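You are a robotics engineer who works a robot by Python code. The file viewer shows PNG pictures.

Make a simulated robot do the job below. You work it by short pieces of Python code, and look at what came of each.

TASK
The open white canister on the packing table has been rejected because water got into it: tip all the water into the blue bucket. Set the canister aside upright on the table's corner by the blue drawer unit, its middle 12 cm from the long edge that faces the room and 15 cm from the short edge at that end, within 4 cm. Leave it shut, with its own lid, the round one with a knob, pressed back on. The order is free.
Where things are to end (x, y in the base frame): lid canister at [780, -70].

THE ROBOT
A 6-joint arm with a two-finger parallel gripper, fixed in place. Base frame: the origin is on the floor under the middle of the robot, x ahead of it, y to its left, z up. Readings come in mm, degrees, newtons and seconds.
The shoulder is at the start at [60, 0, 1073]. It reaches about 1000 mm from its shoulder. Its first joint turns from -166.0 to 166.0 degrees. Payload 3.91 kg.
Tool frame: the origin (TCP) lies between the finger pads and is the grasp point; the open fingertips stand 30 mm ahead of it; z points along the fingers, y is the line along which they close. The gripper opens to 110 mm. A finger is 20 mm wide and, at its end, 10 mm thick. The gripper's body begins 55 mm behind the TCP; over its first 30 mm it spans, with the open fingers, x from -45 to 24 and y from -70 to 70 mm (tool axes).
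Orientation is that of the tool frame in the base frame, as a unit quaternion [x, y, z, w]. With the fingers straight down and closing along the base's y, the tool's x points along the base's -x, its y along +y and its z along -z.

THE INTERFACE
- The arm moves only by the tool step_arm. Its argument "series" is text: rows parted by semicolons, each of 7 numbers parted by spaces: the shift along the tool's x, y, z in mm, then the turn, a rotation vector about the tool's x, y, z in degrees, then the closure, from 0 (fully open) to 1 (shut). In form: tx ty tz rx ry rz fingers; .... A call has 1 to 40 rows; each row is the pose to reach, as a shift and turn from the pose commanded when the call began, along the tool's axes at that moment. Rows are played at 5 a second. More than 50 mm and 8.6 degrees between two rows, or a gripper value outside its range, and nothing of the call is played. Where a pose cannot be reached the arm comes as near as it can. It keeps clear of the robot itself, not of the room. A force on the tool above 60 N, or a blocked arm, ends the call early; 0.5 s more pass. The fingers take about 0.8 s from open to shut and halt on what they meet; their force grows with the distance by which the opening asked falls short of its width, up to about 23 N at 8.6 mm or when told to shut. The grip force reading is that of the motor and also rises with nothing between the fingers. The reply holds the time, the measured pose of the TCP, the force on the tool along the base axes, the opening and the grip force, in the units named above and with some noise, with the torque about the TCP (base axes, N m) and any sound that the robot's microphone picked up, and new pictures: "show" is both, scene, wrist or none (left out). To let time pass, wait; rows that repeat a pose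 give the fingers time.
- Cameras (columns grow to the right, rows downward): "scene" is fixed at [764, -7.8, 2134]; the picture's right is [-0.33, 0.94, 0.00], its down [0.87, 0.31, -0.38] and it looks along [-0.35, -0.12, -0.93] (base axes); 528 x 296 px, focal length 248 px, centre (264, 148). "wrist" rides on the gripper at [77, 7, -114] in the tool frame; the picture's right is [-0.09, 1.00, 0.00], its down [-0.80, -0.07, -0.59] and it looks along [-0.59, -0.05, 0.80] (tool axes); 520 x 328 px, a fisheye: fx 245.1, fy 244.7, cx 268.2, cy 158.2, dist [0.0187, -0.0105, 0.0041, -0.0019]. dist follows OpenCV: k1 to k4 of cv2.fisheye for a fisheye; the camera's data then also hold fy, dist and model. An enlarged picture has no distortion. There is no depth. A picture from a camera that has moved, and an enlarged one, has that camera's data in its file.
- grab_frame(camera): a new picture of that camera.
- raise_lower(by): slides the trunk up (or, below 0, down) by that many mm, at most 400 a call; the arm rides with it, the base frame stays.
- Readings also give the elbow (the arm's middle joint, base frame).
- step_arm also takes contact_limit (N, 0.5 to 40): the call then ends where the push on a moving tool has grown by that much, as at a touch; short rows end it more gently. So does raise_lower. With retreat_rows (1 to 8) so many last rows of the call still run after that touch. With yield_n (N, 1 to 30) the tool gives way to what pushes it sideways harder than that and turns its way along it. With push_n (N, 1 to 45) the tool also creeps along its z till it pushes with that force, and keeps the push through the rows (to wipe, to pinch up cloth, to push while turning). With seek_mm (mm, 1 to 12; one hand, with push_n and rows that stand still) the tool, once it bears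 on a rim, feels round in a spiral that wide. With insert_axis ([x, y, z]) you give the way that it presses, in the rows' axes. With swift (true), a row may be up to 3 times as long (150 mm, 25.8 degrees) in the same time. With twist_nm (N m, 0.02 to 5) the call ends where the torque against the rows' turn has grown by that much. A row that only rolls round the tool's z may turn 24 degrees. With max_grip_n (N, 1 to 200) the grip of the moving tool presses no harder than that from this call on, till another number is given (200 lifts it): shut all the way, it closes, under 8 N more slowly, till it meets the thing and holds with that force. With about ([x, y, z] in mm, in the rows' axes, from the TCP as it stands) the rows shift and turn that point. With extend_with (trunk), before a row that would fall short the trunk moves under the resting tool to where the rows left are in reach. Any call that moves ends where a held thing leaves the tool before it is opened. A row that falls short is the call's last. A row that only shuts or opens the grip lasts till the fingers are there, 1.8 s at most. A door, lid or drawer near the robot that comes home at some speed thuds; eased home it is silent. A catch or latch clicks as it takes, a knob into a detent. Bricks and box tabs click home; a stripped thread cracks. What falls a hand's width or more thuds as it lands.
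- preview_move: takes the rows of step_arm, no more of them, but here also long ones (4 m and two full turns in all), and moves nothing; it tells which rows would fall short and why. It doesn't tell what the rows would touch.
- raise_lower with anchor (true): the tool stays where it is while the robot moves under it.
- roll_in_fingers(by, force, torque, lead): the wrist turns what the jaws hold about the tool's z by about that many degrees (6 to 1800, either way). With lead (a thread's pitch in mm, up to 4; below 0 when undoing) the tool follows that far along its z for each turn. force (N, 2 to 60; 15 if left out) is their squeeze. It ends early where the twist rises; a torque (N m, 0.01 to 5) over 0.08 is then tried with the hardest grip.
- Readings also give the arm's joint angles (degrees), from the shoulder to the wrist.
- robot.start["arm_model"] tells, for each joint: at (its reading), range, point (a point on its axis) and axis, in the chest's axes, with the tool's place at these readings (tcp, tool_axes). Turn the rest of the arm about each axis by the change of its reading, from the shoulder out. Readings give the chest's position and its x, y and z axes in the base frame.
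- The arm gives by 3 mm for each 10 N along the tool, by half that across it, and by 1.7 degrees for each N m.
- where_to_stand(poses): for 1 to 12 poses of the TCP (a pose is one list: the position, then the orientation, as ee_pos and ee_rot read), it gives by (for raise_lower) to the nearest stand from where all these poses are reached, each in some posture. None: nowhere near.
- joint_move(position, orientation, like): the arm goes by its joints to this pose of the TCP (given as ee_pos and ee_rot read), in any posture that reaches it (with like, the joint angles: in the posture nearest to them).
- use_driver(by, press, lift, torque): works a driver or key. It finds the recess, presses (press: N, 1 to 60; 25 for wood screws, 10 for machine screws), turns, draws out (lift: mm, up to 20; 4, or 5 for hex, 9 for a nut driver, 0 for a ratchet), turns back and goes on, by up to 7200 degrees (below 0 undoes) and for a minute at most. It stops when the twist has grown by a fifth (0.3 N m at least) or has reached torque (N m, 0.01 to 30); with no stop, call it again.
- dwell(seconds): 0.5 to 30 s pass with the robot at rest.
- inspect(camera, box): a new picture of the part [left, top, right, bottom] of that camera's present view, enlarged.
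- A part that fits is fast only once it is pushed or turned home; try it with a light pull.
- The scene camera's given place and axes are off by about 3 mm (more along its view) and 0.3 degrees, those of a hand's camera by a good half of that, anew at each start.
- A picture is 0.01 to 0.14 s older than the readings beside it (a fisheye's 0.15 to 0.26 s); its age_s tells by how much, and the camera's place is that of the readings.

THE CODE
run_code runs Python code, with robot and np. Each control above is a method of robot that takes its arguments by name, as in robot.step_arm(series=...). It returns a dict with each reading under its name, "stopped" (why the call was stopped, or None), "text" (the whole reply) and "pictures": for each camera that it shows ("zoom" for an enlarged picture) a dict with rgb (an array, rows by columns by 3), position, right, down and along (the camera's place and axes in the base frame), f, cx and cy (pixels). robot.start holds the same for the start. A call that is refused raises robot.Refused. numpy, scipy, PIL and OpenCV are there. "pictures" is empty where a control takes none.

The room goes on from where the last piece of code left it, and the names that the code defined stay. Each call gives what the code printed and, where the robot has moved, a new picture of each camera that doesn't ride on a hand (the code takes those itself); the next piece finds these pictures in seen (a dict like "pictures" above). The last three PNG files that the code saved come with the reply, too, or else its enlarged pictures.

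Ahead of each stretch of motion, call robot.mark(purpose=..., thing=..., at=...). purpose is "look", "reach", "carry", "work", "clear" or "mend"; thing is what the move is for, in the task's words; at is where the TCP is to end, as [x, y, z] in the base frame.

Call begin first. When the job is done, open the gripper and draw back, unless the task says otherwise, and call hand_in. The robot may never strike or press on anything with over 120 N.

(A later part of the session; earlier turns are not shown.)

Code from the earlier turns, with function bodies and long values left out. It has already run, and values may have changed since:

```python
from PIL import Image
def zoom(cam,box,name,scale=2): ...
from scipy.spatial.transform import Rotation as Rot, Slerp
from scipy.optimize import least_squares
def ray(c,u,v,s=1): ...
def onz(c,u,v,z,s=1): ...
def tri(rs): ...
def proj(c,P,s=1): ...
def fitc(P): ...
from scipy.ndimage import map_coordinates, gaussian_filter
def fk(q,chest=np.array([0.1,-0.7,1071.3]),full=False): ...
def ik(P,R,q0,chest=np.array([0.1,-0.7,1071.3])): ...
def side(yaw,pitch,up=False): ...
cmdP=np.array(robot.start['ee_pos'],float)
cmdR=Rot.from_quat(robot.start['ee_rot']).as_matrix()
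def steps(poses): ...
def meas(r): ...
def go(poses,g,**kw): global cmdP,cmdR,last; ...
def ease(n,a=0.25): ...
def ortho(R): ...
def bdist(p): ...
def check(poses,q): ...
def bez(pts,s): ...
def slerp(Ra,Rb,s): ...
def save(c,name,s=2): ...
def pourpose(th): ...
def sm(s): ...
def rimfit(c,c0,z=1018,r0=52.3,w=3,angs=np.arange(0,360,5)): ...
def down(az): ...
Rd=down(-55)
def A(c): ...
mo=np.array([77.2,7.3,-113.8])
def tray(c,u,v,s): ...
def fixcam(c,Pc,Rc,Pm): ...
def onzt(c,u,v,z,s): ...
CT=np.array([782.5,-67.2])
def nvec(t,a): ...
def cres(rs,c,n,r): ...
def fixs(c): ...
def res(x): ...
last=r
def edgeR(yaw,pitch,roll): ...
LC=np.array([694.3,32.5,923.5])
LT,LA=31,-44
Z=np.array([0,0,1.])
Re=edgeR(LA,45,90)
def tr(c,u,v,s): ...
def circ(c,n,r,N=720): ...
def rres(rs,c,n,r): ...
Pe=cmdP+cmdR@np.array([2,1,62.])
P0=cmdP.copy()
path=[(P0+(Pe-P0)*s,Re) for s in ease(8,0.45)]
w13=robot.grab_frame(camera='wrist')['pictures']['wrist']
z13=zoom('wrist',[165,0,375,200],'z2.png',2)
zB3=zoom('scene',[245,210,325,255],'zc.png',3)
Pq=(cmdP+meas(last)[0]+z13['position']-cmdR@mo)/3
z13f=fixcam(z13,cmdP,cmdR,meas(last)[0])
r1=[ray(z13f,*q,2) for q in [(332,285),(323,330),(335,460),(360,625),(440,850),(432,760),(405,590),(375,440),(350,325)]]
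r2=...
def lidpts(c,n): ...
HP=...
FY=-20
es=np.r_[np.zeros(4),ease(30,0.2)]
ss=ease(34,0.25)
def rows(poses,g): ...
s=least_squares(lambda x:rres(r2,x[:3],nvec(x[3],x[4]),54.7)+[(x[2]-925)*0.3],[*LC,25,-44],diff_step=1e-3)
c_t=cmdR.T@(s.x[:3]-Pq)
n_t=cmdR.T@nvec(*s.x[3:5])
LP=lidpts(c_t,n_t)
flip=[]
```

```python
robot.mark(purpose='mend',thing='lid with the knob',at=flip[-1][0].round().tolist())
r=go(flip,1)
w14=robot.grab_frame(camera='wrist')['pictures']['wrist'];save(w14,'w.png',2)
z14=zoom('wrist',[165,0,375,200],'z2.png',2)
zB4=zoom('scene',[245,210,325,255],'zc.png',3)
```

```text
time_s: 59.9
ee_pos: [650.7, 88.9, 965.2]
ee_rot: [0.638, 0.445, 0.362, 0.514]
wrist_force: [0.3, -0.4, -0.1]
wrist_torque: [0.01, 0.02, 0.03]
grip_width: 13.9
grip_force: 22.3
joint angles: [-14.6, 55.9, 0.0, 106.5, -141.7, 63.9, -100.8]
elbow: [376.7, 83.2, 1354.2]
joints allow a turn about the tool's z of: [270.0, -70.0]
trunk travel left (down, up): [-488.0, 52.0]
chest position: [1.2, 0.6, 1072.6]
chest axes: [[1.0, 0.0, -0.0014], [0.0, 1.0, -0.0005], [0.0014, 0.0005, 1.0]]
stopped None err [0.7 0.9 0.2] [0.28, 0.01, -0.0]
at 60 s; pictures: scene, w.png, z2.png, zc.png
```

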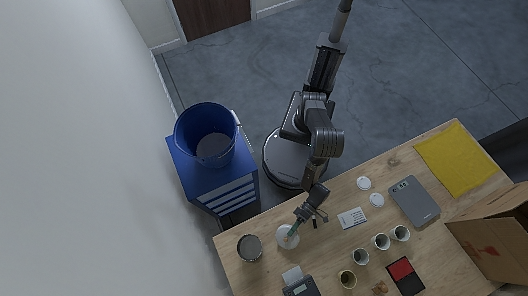

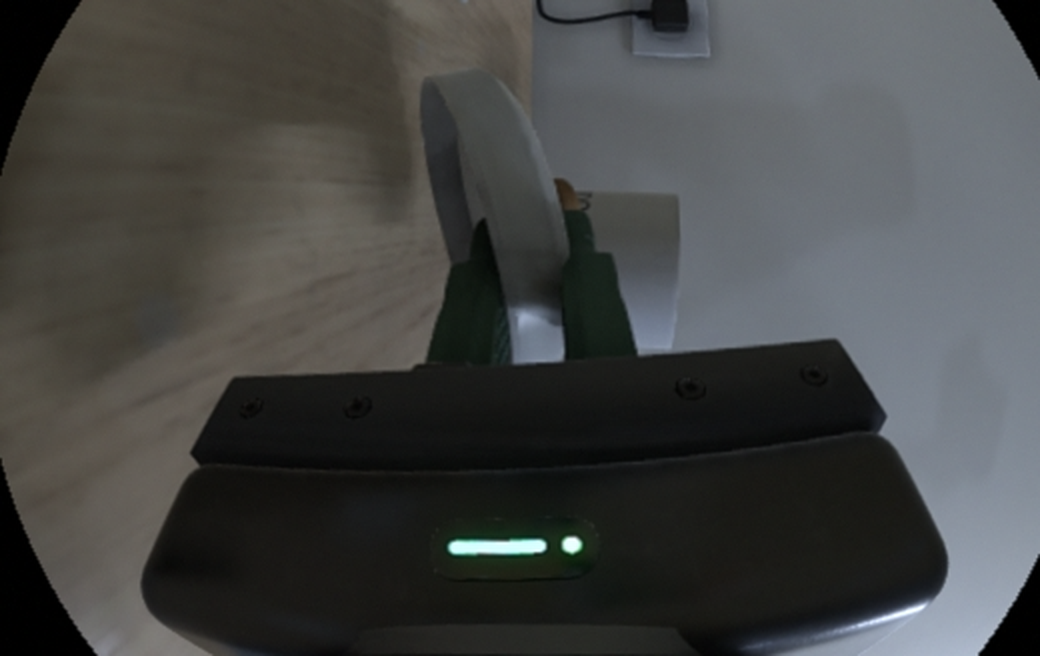

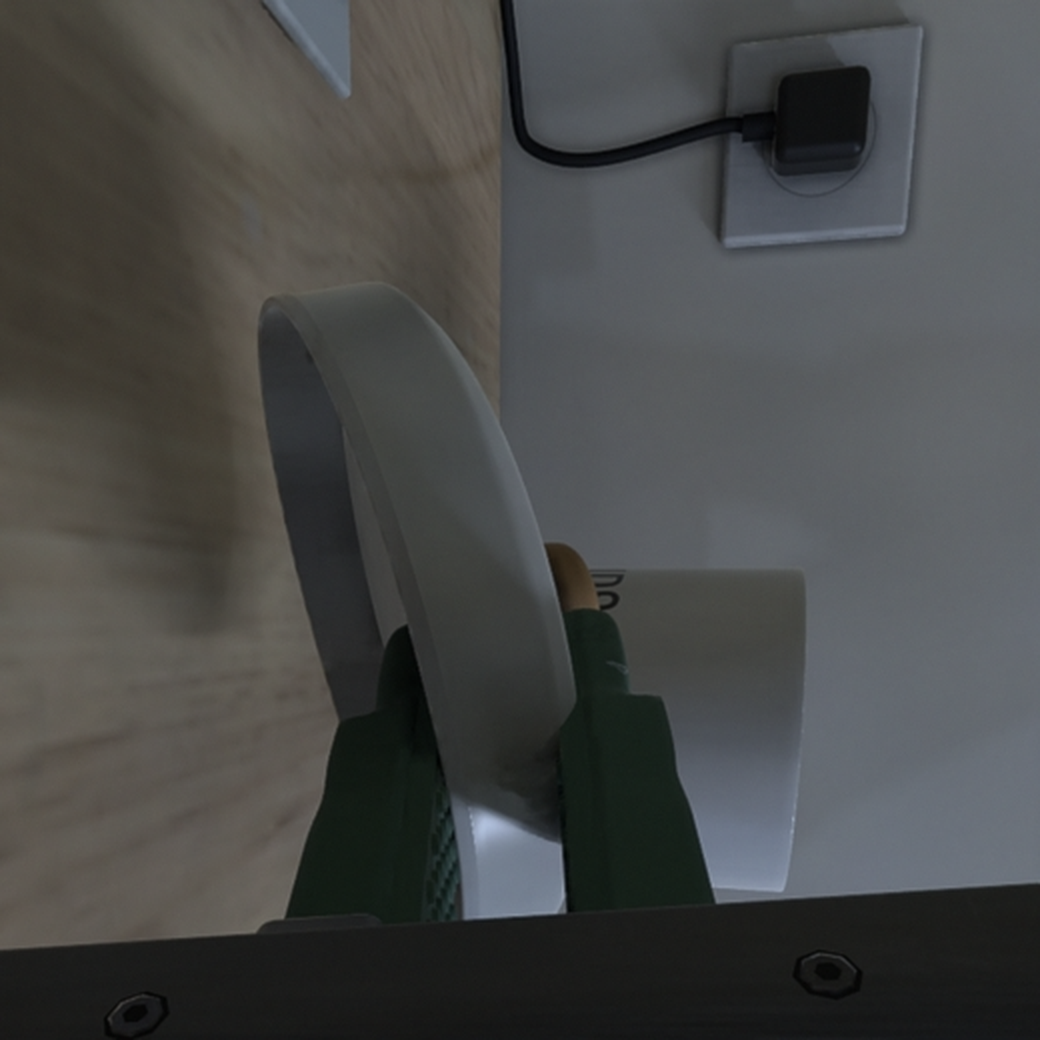

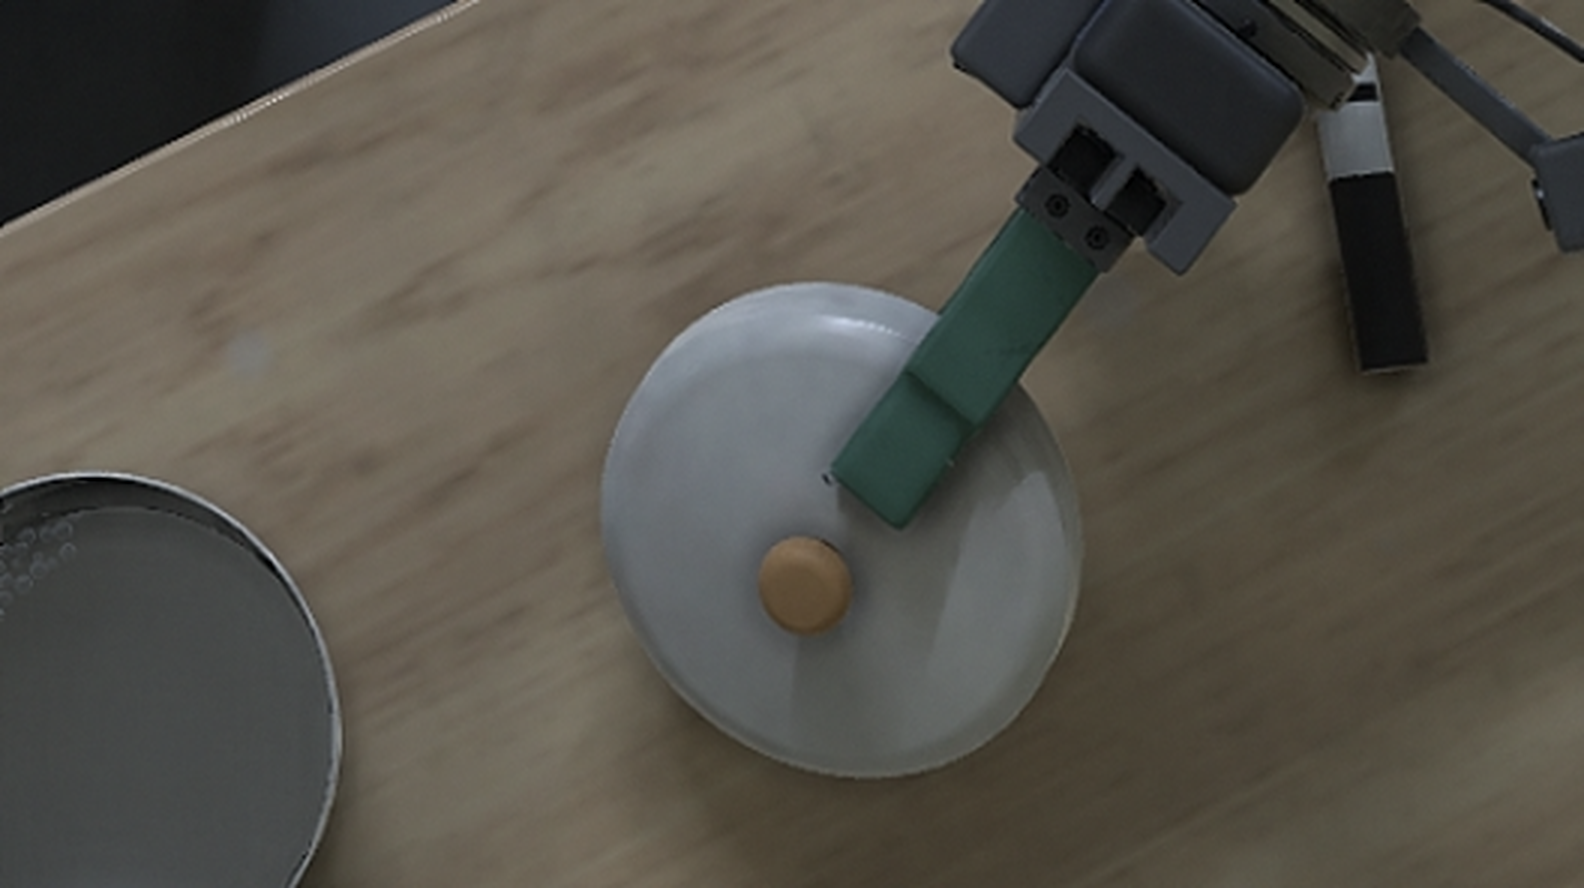

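```python
Pq=(cmdP+meas(last)[0]+z14['position']-cmdR@mo)/3;print(Pq-cmdP)
z14f=fixcam(z14,cmdP,cmdR,meas(last)[0])
r1=[ray(z14f,*q,2) for q in [(270,299),(259,350),(272,460),(298,580),(330,690),(462,880),(452,800),(405,610),(365,490),(330,395),(298,330)]]
kr=ray(fixs(zB4),805,585,3)
def res2(x):
    n=nvec(x[3],x[4]);return rres(r1,x[:3],n,54.5)+list(np.cross(x[:3]+39.5*n-kr[0],kr[1]))
s=least_squares(res2,[680,77,932,33,-20],diff_step=1e-3);print(s.x,s.fun)
C=circ(s.x[:3],nvec(*s.x[3:5]),54.7);lo=C[np.argmin(C[:,2])];hi=C[np.argmax(C[:,2])];print(lo,hi,cmdR.T@(hi-Pq))
df=np.array([np.cos(np.radians(FY)),np.sin(np.radians(FY)),0])
Pt=cmdP-[0,0,lo[2]-881]
sd=[(cmdP+(Pt-cmdP)*e,cmdR) for e in ease(5,0.5)];ws=[0]*5
T0=Pt+cmdR@np.array([0,-7,30]);print('tip',T0,(lo-T0)@df)
back_=[0,0,0,1,3,6,10,15,21,28,35,42,49,56,62,68,74,80,87,95]
pit=[12,12,12,13,15,18,22,26,30,34,38,42,45,48,51,53,55,57,59,61]
wid=[12,18,25,32,39,46,53,60,67,73,78,82,85,85,85,85,85,85,85,85]
hh=np.interp(np.arange(20),[0,1,2,6,10,13,19],[T0[2]-880,T0[2]-881,T0[2]-884,28,12,10,10])
for b,p_,w_,h_ in zip(back_,pit,wid,hh):
    R=edgeR(FY,p_,-90);T=T0-df*b;T[2]=880+h_
    P=T-R@np.array([0,-max(w_,14)/2,30]);sd.append((P,R));ws.append(w_)
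    Ls=np.linspace(0,70,141);Q=T[None]-Ls[:,None]*R[:,2];F=np.r_[lo[:2],880]
    i=np.argmin(abs(np.linalg.norm(Q-F,axis=1)-109));N_=Q[i];uu=(F-N_)/np.linalg.norm(F-N_);hn=np.cross(uu,np.cross(Z,df));hn*=np.sign(hn[2])
    U=P+R@np.array([0,max(w_,14)/2,30])
    low=min((P+R@np.array(v))[2] for v in [(0,-w_/2-10,30),(0,-w_/2-15,4),(0,-58,-55)])-880
    print(P,'L %.0f tilt %.0f upper tip u %.0f h %.0f low %.0f'%(Ls[i],np.degrees(np.arcsin(-uu[2])),(U-N_)@uu,(U-N_)@hn,low))
gsd=[1-w_/110 for w_ in ws]
print(steps(sd));check(sd[::2],last['joint angles']);print(robot.preview_move(series=rows(sd,gsd))['text'])
```

```text
[ 0.46  0.43 -0.1 ]
[680.25  78.09 931.18  33.3  -18.69] [ 0.61  0.1   0.04  0.15  0.15  0.08  0.2   0.05  0.18  0.01  0.08 -0.23
  0.12  0.02]
[723.5   63.28 901.14] [636.92  92.68 961.21] [ -0.64  -6.55 -13.09]
tip [676.21  78.46 931.77] 49.6372401634085
[650.    88.   944.86] L 42 tilt 34 upper tip u 34 h 29 low 20
[650.39  87.86 945.81] L 42 tilt 33 upper tip u 33 h 32 low 21
[651.07  87.61 946.24] L 44 tilt 32 upper tip u 33 h 38 low 21
[651.18  87.57 945.17] L 46 tilt 29 upper tip u 35 h 43 low 21
[650.9   87.67 944.49] L 46 tilt 27 upper tip u 37 h 48 low 23
[650.44  87.84 944.09] L 45 tilt 25 upper tip u 39 h 51 low 23
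[650.    88.   943.81] L 43 tilt 24 upper tip u 41 h 54 low 19
[649.13  88.32 944.11] L 40 tilt 22 upper tip u 44 h 57 low 15
[647.8   88.8  944.01] L 36 tilt 21 upper tip u 47 h 60 low 11
[645.7   89.56 943.04] L 32 tilt 18 upper tip u 50 h 61 low 8
[643.67  90.31 941.2 ] L 26 tilt 15 upper tip u 54 h 62 low 4
[641.57  91.07 941.88] L 20 tilt 13 upper tip u 57 h 62 low 4
[638.47  92.2  941.93] L 12 tilt 10 upper tip u 58 h 63 low 4
[634.4   93.68 940.73] L 4 tilt 7 upper tip u 59 h 61 low 3
[631.24  94.83 940.06] L 0 tilt 5 upper tip u 61 h 59 low 4
[627.24  96.28 939.54] L 0 tilt 5 upper tip u 63 h 57 low 4
[623.21  97.75 938.95] L 0 tilt 5 upper tip u 65 h 54 low 4
[619.17  99.22 938.31] L 0 tilt 4 upper tip u 68 h 52 low 5
[614.17 101.04 937.6 ] L 0 tilt 4 upper tip u 69 h 49 low 5
[608.2  103.21 936.84] L 0 tilt 4 upper tip u 71 h 46 low 5
(np.float64(6.396862836047643), np.float64(4.000000000000012))
[650.    88.   963.07] [ -14.51   56.19  106.4  -141.91   63.9  -100.85] e0.0 fore 358 hand 387 wristz 1006
[650.    88.   951.81] [ -14.47   57.76  106.02 -142.3    64.85 -100.02] e0.0 fore 356 hand 389 wristz 994
[650.    88.   944.86] [ -14.45   58.74  105.77 -142.53   65.42  -99.53] e0.0 fore 356 hand 390 wristz 988
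[650.39  87.86 945.81] [ -14.42   58.62  105.75 -142.52   65.3   -99.62] e0.0 fore 356 hand 390 wristz 988
[651.18  87.57 945.17] [ -14.32   58.26  105.66 -142.31   63.94  -99.98] e0.0 fore 355 hand 390 wristz 991
[650.44  87.84 944.09] [ -14.17   56.14  105.8  -140.69   57.45 -101.89] e0.0 fore 356 hand 388 wristz 1007
[649.13  88.32 944.11] [ -13.87   52.87  105.56 -136.78   46.98 -106.24] e0.0 fore 357 hand 387 wristz 1034
[645.7   89.56 943.04] [ -13.78   50.23  105.04 -130.39   37.21 -112.57] e0.0 fore 360 hand 386 wristz 1058
[641.57  91.07 941.88] [ -14.13   48.23  104.2  -119.49   28.59 -122.8 ] e0.0 fore 364 hand 385 wristz 1079
[634.4   93.68 940.73] [ -15.27   46.97  103.84 -106.53   23.74 -134.29] e0.0 fore 370 hand 386 wristz 1093
[627.24  96.28 939.54] [ -16.93   46.15  103.21  -91.1    21.17 -147.82] e0.0 fore 378 hand 386 wristz 1103
[619.17  99.22 938.31] [ -18.77   45.53  102.39  -75.9    20.56 -161.04] e0.0 fore 385 hand 386 wristz 1110
[608.2  103.21 936.84] [ -20.74   44.85  101.27  -60.     21.4  -174.79] e0.0 fore 393 hand 386 wristz 1116
every row is in reach
at 60 s; pictures: scene
```

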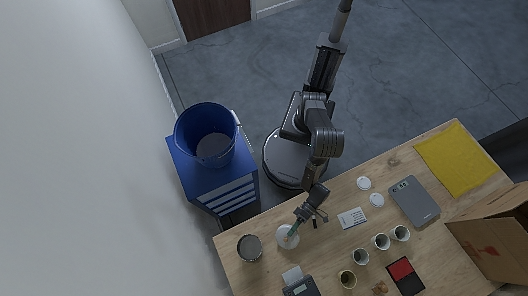

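```python
sd=sd[:5];ws=[0]*5
for b,p_,w_,h_,yw in zip(back_,np.minimum(pit,52),wid,hh,np.interp(np.arange(20),[11,19],[FY,FY-8])):
    R=edgeR(yw,p_,-90);T=T0-df*b;T[2]=880+max(h_,11)
    sd.append((T-R@np.array([0,-max(w_,14)/2,30]),R));ws.append(w_)
gsd=[1-w_/110 for w_ in ws]
robot.mark(purpose='mend',thing='lid with the knob',at=sd[-1][0].round().tolist())
r=go(sd,gsd)
w15=robot.grab_frame(camera='wrist')['pictures']['wrist'];save(w15,'w.png',2)
z15=zoom('wrist',[135,0,345,200],'z2.png',2)
zB5=zoom('scene',[245,210,325,255],'zc.png',3)
```

```text
time_s: 65.6
ee_pos: [601.2, 105.0, 941.3]
ee_rot: [0.812, 0.485, 0.167, 0.278]
wrist_force: [0.5, -0.2, -0.1]
wrist_torque: [-0.02, 0.01, 0.01]
grip_width: 84.9
grip_force: 0.1
joint angles: [-21.6, 45.3, 0.0, 105.6, -85.4, 28.1, -142.1]
elbow: [313.3, 99.0, 1409.9]
joints allow a turn about the tool's z of: [310.0, -30.0]
trunk travel left (down, up): [-488.0, 52.0]
chest position: [1.0, 0.6, 1072.6]
chest axes: [[1.0, 0.0, -0.0012], [0.0, 1.0, -0.0006], [0.0012, 0.0006, 1.0]]
stopped None err [1.   1.1  0.49] [0.15, 0.09, -0.27]
at 66 s; pictures: scene, w.png, z2.png, zc.png
```

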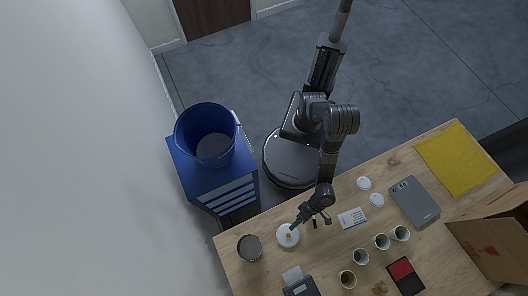

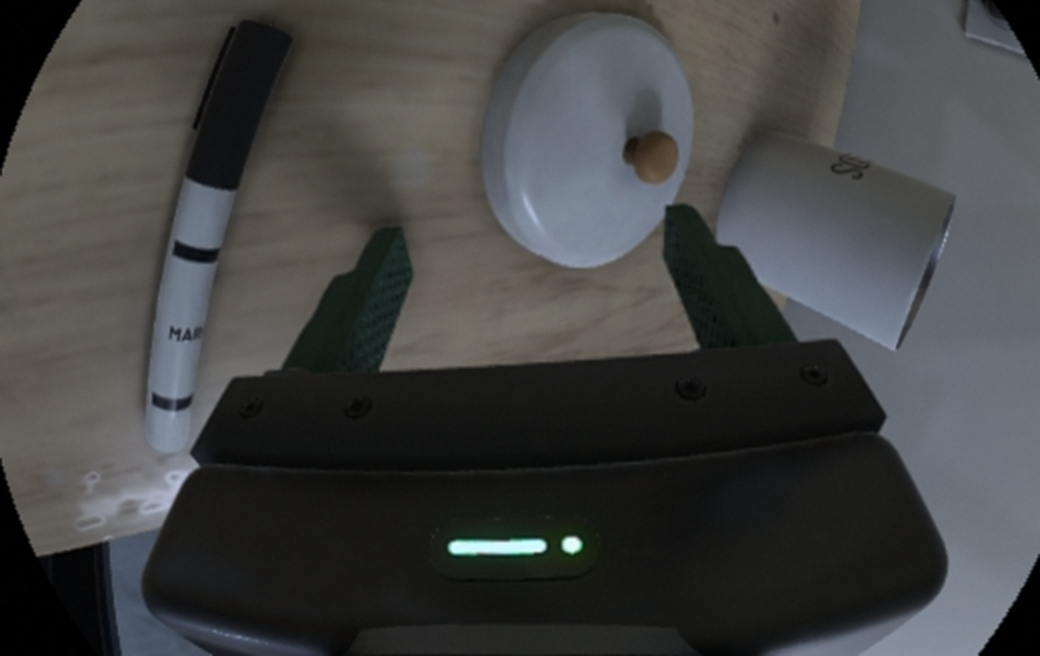

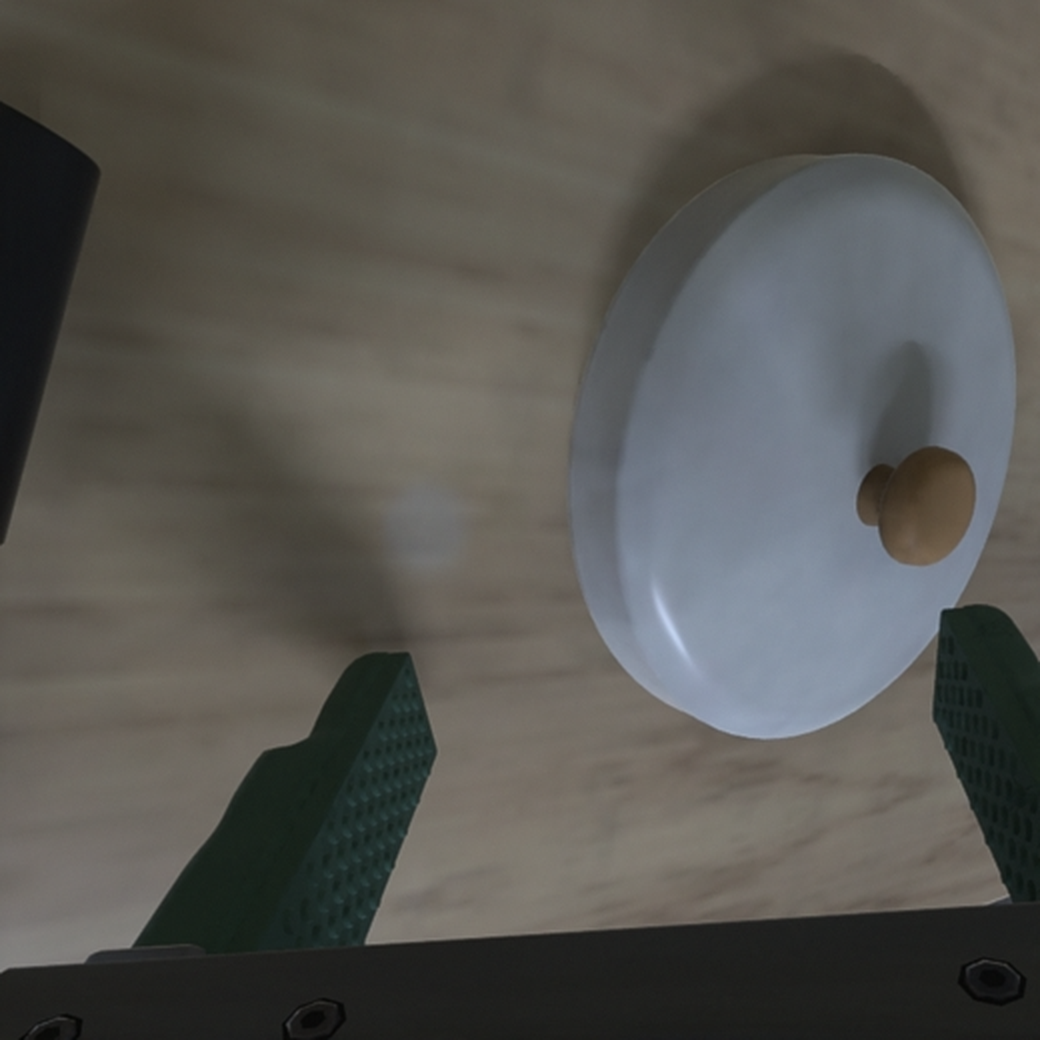

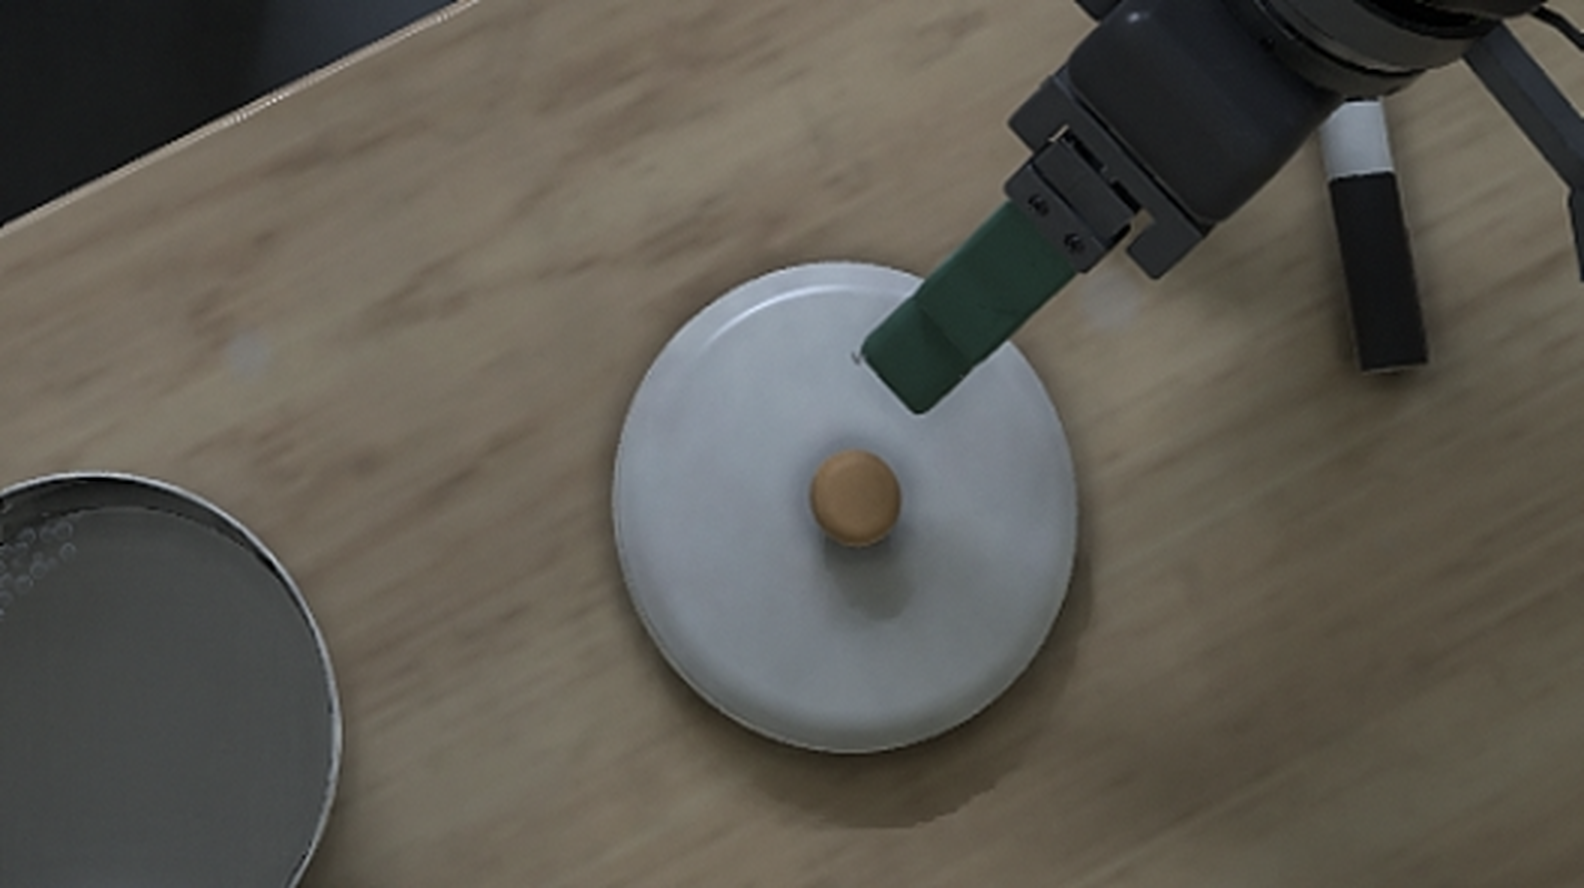

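```python
z15f=fixcam(z15,cmdP,cmdR,meas(last)[0])
print(tri([ray(z15f,927,506,2),ray(fixs(zB5),856,498,3)]),onz(fixs(zB5),856,498,919.5,3))
KN=onz(fixs(zB5),856,498,919.5,3)[:2]+[0.2,-0.5]
Pk=np.r_[KN,968]
path=[(bez([cmdP,cmdP+[0,0,60],Pk+[-10,3,35],Pk],s_),slerp(cmdR,Rd,e)) for s_,e in zip(ease(21,0.15),np.r_[0,0,ease(19,0.15)])]
print(steps(path));check(path,last['joint angles'])
wg=np.interp(np.arange(21),[0,8],[80,38])
print([round(min((P+R@np.array([x,y,30]))[2] for x in(-10,10) for y in(-w_/2-10,w_/2+10))-880) for (P,R),w_ in zip(path,wg)])
print(robot.preview_move(series=rows(path,0.6))['text'])
```

```text
(array([676.14,  79.74, 918.68]), [0.3496521244441378, 0.34965212444400956]) [675.93  79.46 919.5 ]
(np.float64(7.889938251120077), np.float64(7.135098010784876))
[600.23 103.89 943.15] [ -21.54   44.98  105.55  -85.16   28.01 -142.72] e0.0 fore 399 hand 384 wristz 1105
[600.66 103.75 949.26] [ -21.76   44.28  105.38  -83.36   28.21 -144.56] e0.0 fore 400 hand 383 wristz 1111
[602.04 103.29 957.01] [ -22.38   43.54  104.49  -78.6    29.08 -147.22] e0.0 fore 404 hand 380 wristz 1119
[604.39 102.51 964.35] [ -23.4    43.1   102.44  -70.41   31.18 -149.88] e0.0 fore 409 hand 377 wristz 1129
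[607.55 101.46 970.74] [ -24.25   42.96   99.59  -61.58   34.12 -151.67] e0.0 fore 415 hand 374 wristz 1139
[611.41 100.18 976.22] [ -24.67   43.03   96.47  -53.93   37.33 -152.43] e0.0 fore 420 hand 370 wristz 1148
[615.86  98.7  980.81] [ -24.7    43.3    93.24  -47.44   40.6  -152.27] e0.0 fore 423 hand 367 wristz 1156
[620.78  97.07 984.51] [ -24.42   43.73   89.97  -41.85   43.84 -151.37] e0.0 fore 425 hand 365 wristz 1163
[626.07  95.31 987.35] [ -23.92   44.31   86.7   -36.95   46.99 -149.86] e0.0 fore 426 hand 363 wristz 1169
[631.61  93.48 989.35] [ -23.24   45.01   83.47  -32.56   49.99 -147.84] e0.0 fore 426 hand 363 wristz 1175
[637.3   91.6  990.52] [ -22.42   45.8    80.33  -28.56   52.83 -145.4 ] e0.0 fore 424 hand 363 wristz 1179
[643.01  89.72 990.89] [ -21.51   46.66   77.3   -24.85   55.45 -142.59] e0.0 fore 422 hand 365 wristz 1183
[648.64  87.86 990.47] [ -20.52   47.57   74.42  -21.36   57.84 -139.47] e0.0 fore 420 hand 368 wristz 1185
[654.07  86.08 989.29] [ -19.49   48.49   71.74  -18.04   59.95 -136.06] e0.0 fore 416 hand 371 wristz 1187
[659.2   84.4  987.36] [ -18.44   49.39   69.3   -14.84   61.75 -132.41] e0.0 fore 412 hand 375 wristz 1187
[663.92  82.86 984.7 ] [ -17.37   50.27   67.14  -11.74   63.2  -128.53] e0.0 fore 407 hand 375 wristz 1186
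[668.1   81.5  981.33] [ -16.31   51.08   65.3    -8.7    64.28 -124.47] e0.0 fore 402 hand 372 wristz 1184
[671.64  80.36 977.27] [ -15.27   51.81   63.84   -5.72   64.93 -120.25] e0.0 fore 397 hand 368 wristz 1181
[674.28  79.53 972.86] [ -14.29   52.4    62.82   -2.87   65.14 -116.05] e0.0 fore 391 hand 366 wristz 1178
[675.72  79.08 969.34] [ -13.59   52.75   62.32   -0.75   65.03 -112.85] e0.0 fore 387 hand 364 wristz 1174
[676.13  78.96 968.  ] [ -13.33   52.86   62.19    0.03   64.93 -111.67] e0.0 fore 385 hand 364 wristz 1173
[9, 16, 26, 35, 43, 50, 57, 62, 67, 69, 71, 72, 73, 73, 72, 70, 68, 65, 62, 59, 58]
every row is in reach
at 66 s; pictures: scene
```

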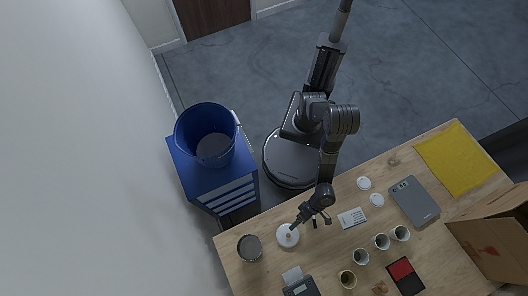

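```python
KN=np.array([676.0,79.2]);Pk2=np.r_[KN,938]
path=[(bez([cmdP,cmdP+[0,0,70],Pk2+[0,0,75],Pk2+[0,0,45],Pk2],s_),slerp(cmdR,Rd,e)) for s_,e in zip(ease(25,0.15),np.r_[0,0,ease(18,0.15),np.ones(5)])]
wg=np.interp(np.arange(25),[0,8],[80,38])
print(steps(path),[(round(np.hypot(*(P[:2]-KN))),round(P[2]-910)) for P,R in path])
robot.mark(purpose='mend',thing='lid with the knob',at=Pk2.round().tolist())
r=go(path,1-wg/110)
z16=zoom('wrist',[215,65,325,175],'z1.png',2)
r=go([path[-1]],1,max_grip_n=13)
z17=zoom('wrist',[175,20,360,200],'z2.png',2)
```

```text
(np.float64(9.703133938415753), np.float64(7.531492344717371)) [(80, 33), (79, 40), (77, 49), (74, 59), (70, 66), (64, 73), (58, 78), (52, 82), (46, 84), (40, 86), (33, 87), (28, 86), (22, 85), (17, 83), (13, 80), (10, 76), (7, 72), (4, 67), (2, 61), (1, 55), (0, 48), (0, 41), (0, 34), (0, 30), (0, 28)]
time_s: 71.0
ee_pos: [677.2, 80.5, 938.1]
ee_rot: [0.887, -0.462, 0.0, 0.001]
wrist_force: [0.1, 0.6, -0.2]
wrist_torque: [-0.01, 0.0, -0.02]
grip_width: 37.6
grip_force: 0.0
joint angles: [-13.5, 54.9, 0.0, 63.6, -0.1, 61.3, -111.5]
elbow: [375.7, 74.6, 1362.1]
joints allow a turn about the tool's z of: [280.0, -60.0]
trunk travel left (down, up): [-488.0, 52.0]
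chest position: [2.4, 1.3, 1072.0]
chest axes: [[1.0, 0.0, -0.0018], [0.0, 1.0, -0.0005], [0.0018, 0.0005, 1.0]]
stopped None err [1.2 1.3 0.1] [-0.1, 0.05, -0.03]
time_s: 72.5
ee_pos: [676.3, 80.7, 939.0]
ee_rot: [0.887, -0.462, 0.002, -0.001]
wrist_force: [0.1, 0.4, 1.0]
mean force: [0.09, -0.19, 0.02]
wrist_torque: [-0.02, 0.04, -0.02]
grip_width: 19.7
grip_force: 13.3
joint angles: [-13.4, 54.9, 0.0, 63.7, -0.2, 61.1, -111.5]
elbow: [374.7, 74.9, 1361.7]
joints allow a turn about the tool's z of: [280.0, -60.0]
trunk travel left (down, up): [-488.0, 52.0]
chest position: [2.5, 1.3, 1072.0]
chest axes: [[1.0, 0.0, -0.0019], [0.0, 1.0, -0.0005], [0.0019, 0.0005, 1.0]]
stopped None err [0.3 1.5 1. ] [-0.0, -0.26, -0.03]
at 72 s; pictures: scene, z1.png, z2.png
```

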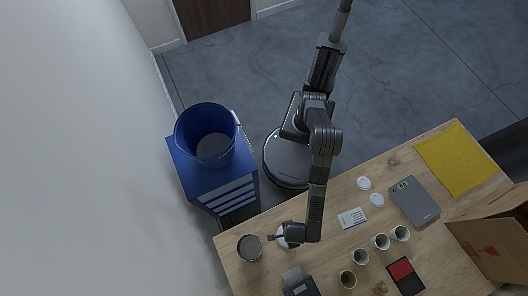

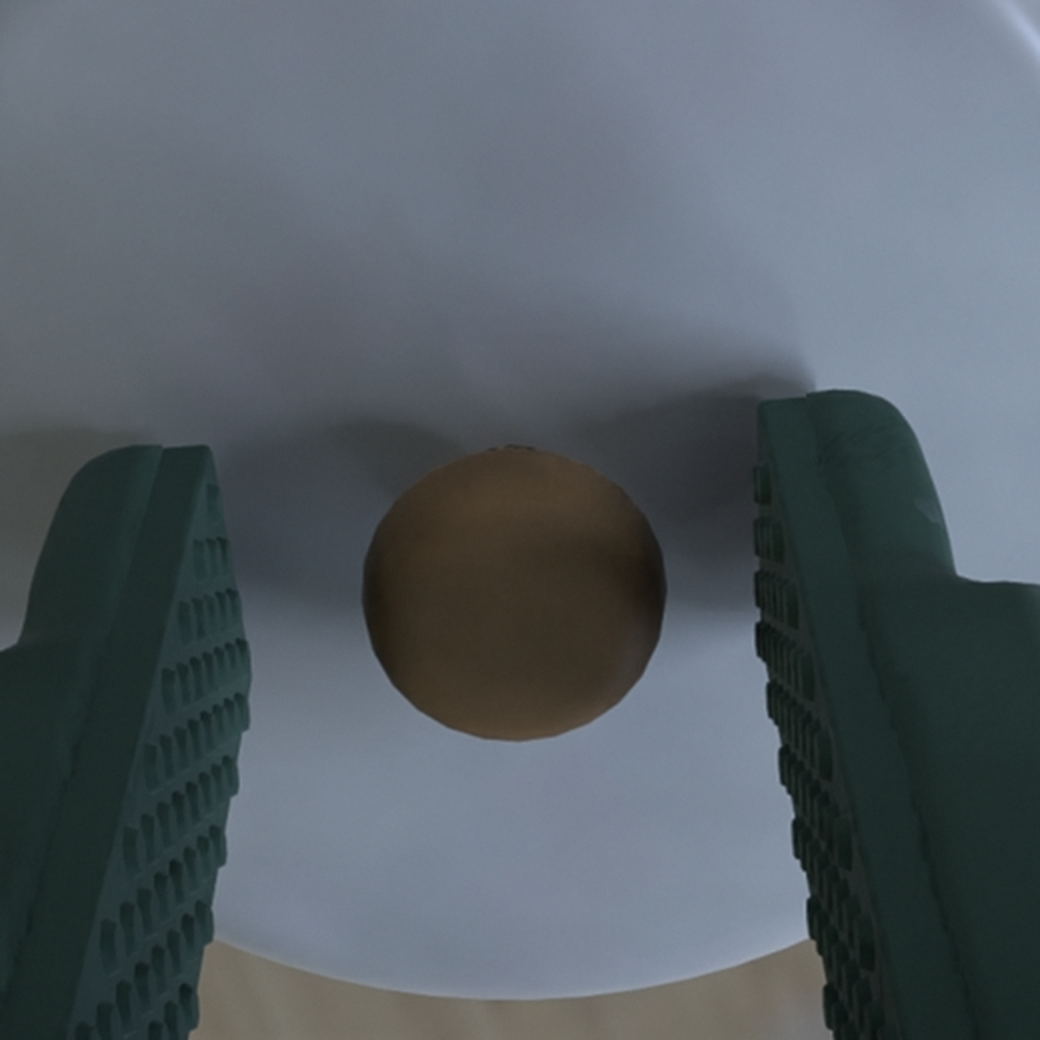

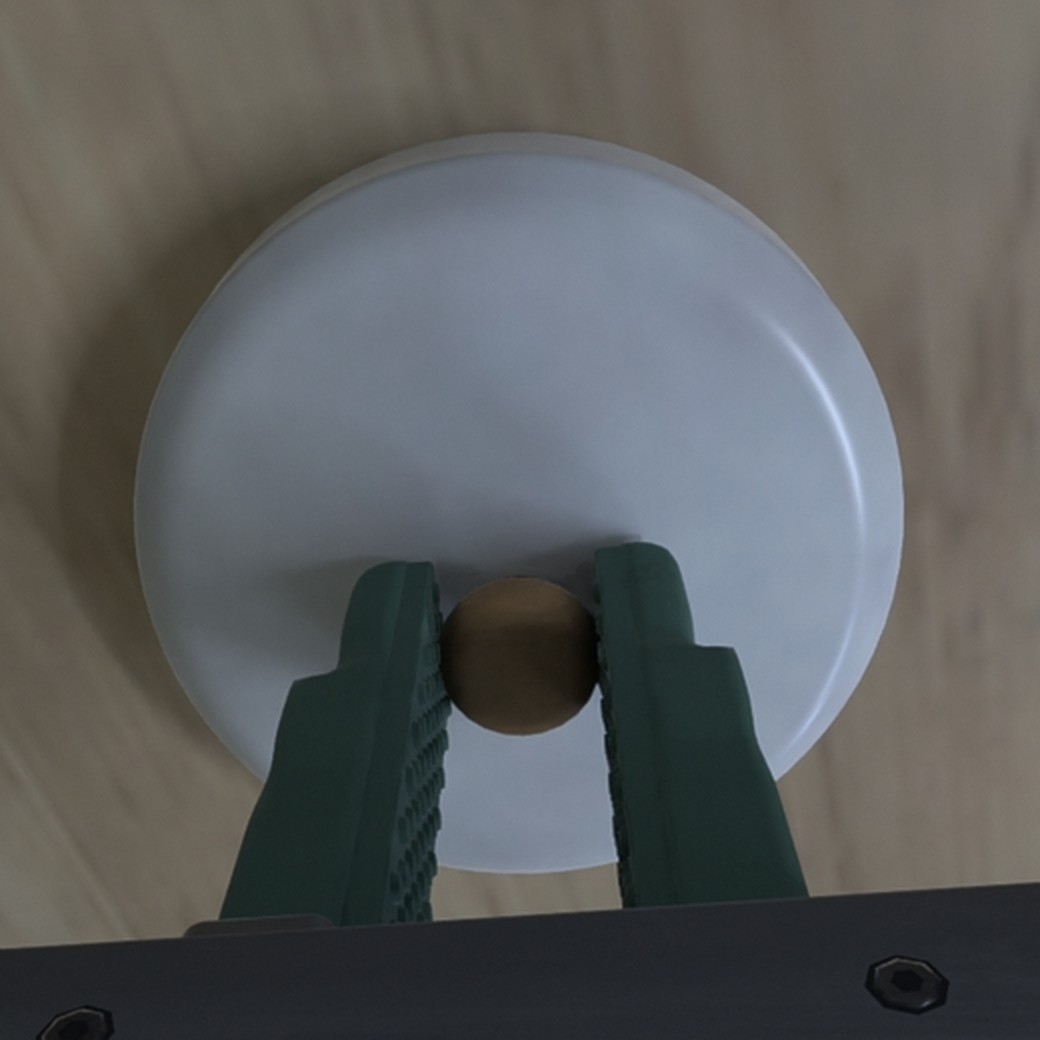

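```python
robot.mark(purpose='carry',thing='lid with the knob',at=[782,-67,1075])
r=go([(Pk2+[0,0,h],Rd) for h in (2,4,6,7.5,9,10,11,12,13,14,15,16)],1)
z18=zoom('wrist',[175,20,360,200],'z2.png',2)
def knobc(c,c0=(260,328)):
    im=c['rgb'].astype(float);f=gaussian_filter((im[...,0]-im[...,2])/(im.sum(2)+30),1)
    msk=(f>0.02);yy,xx=np.mgrid[:f.shape[0],:f.shape[1]];msk&=np.hypot(xx-c0[0],yy-c0[1])<70
    return xx[msk].mean(),yy[msk].mean(),msk.sum()
print(knobc(z17),knobc(z18))
ov=np.dstack([z17['rgb'][...,2],z18['rgb'][...,2],z18['rgb'][...,2]]);Image.fromarray(ov).resize((1040,1040)).save('ov.png')
```

```text
time_s: 75.3
ee_pos: [676.1, 80.1, 954.8]
ee_rot: [0.887, -0.462, 0.002, -0.001]
wrist_force: [0.5, 0.0, -1.1]
wrist_torque: [0.01, 0.0, 0.03]
grip_width: 19.7
grip_force: 13.2
joint angles: [-13.5, 53.6, 0.0, 63.3, -0.2, 62.7, -111.5]
elbow: [368.2, 75.7, 1366.9]
joints allow a turn about the tool's z of: [280.0, -60.0]
trunk travel left (down, up): [-488.0, 52.0]
chest position: [2.4, 1.3, 1072.0]
chest axes: [[1.0, 0.0, -0.0018], [0.0, 1.0, -0.0005], [0.0018, 0.0005, 1.0]]
stopped None err [0.1 0.9 0.8] [-0.0, -0.26, -0.03]
(np.float64(259.27173030056866), np.float64(326.79792851340375), np.int64(4924)) (np.float64(259.3291862125229), np.float64(326.8390781154395), np.int64(4903))
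at 75 s; pictures: scene, z2.png, ov.png
```

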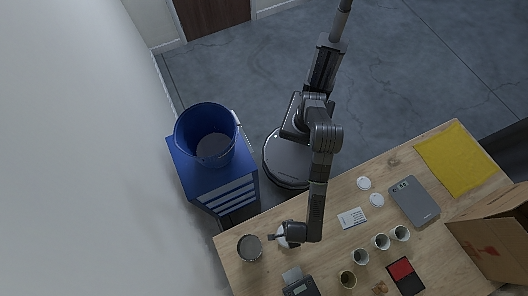

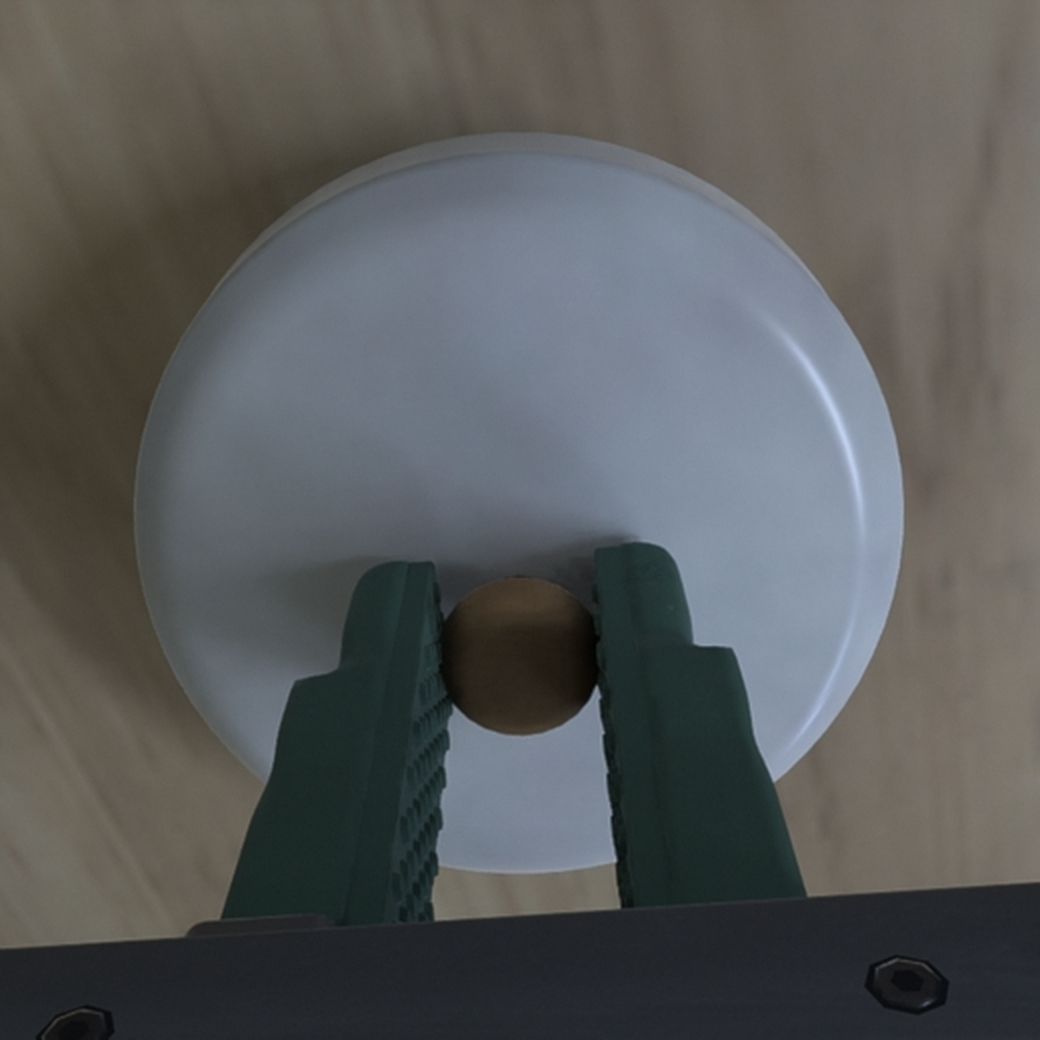

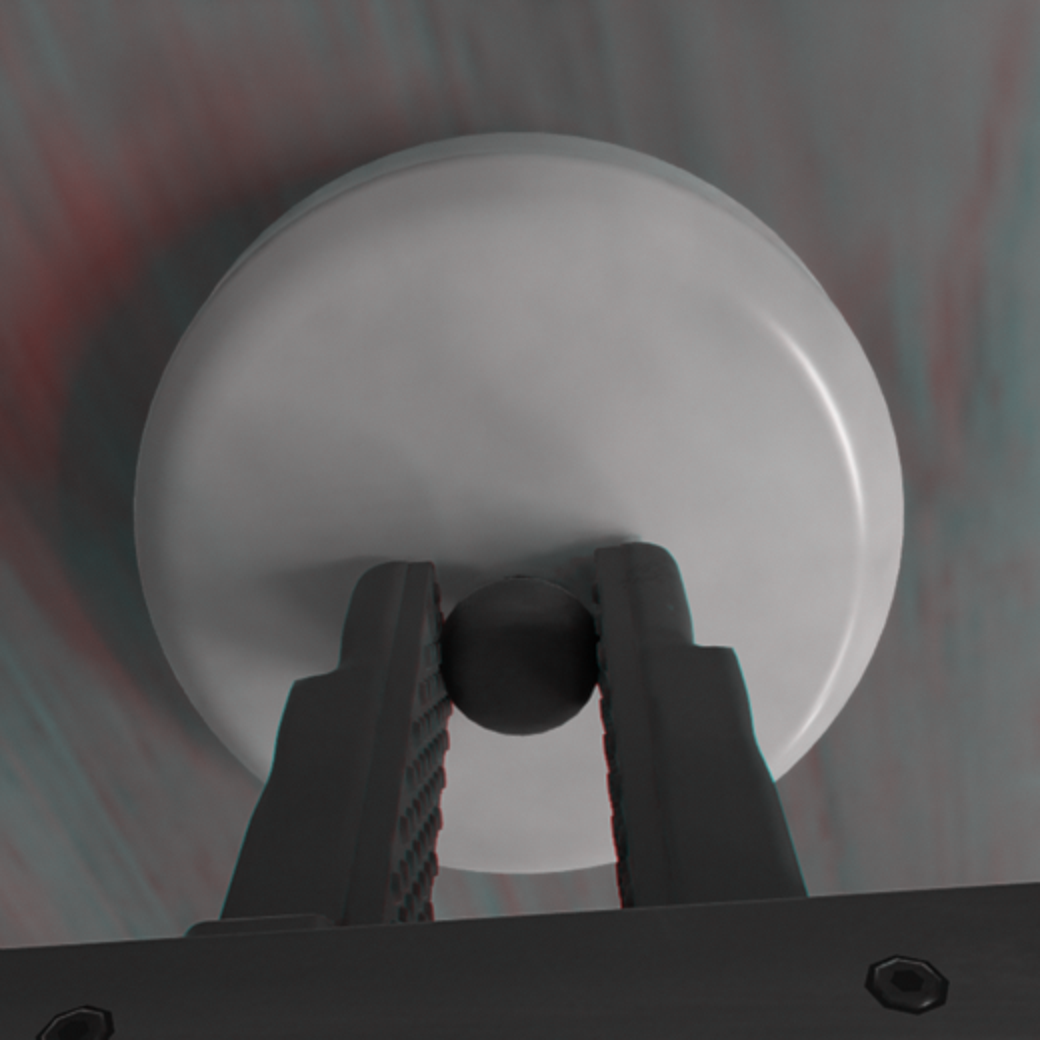

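```python
Ph=np.r_[CT,1098]-Rd[:,0]*26
P0=cmdP.copy()
path=[(bez([P0,P0+[0,0,125],Ph+[-62,85,18],Ph],s),Rd) for s in ease(19,0.3)]
print(steps(path));print([(round(np.hypot(*(P[:2]-CT))-109),round(P[2]-59)) for P,R in path])
robot.mark(purpose='carry',thing='lid with the knob',at=[782,-67,1075])
r=go(path,1)
w19=robot.grab_frame(camera='wrist')['pictures']['wrist']
z19=zoom('wrist',[175,0,360,160],'z1.png',2)
z20=zoom('wrist',[175,20,360,200],'z2.png',2);print(knobc(z20))
zB6=zoom('scene',[210,220,298,270],'zc.png',3)
```

```text
(np.float64(18.691379682759013), np.float64(0.0))
[(72, 898), (72, 908), (71, 923), (69, 941), (66, 959), (61, 976), (55, 992), (48, 1005), (39, 1016), (29, 1025), (17, 1032), (4, 1038), (-11, 1041), (-27, 1043), (-44, 1043), (-59, 1042), (-72, 1041), (-80, 1039), (-83, 1039)]
time_s: 80.1
ee_pos: [768.4, -45.3, 1099.5]
ee_rot: [0.887, -0.462, 0.002, -0.001]
wrist_force: [0.1, 0.0, -1.0]
wrist_torque: [0.03, 0.02, -0.03]
grip_width: 19.7
grip_force: 12.6
joint angles: [-1.7, 58.5, 0.0, 29.0, -0.1, 92.1, -123.4]
elbow: [400.1, 12.0, 1339.1]
joints allow a turn about the tool's z of: [290.0, -50.0]
trunk travel left (down, up): [-488.0, 52.0]
chest position: [2.8, 0.8, 1072.0]
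chest axes: [[1.0, 0.0, -0.0022], [0.0, 1.0, 0.0], [0.0022, 0.0, 1.0]]
stopped None err [0.81 0.6  1.5 ] [-0.0, -0.26, -0.03]
(np.float64(259.25367647058823), np.float64(326.72222222222223), np.int64(4896))
at 80 s; pictures: scene, z1.png, z2.png, zc.png
```

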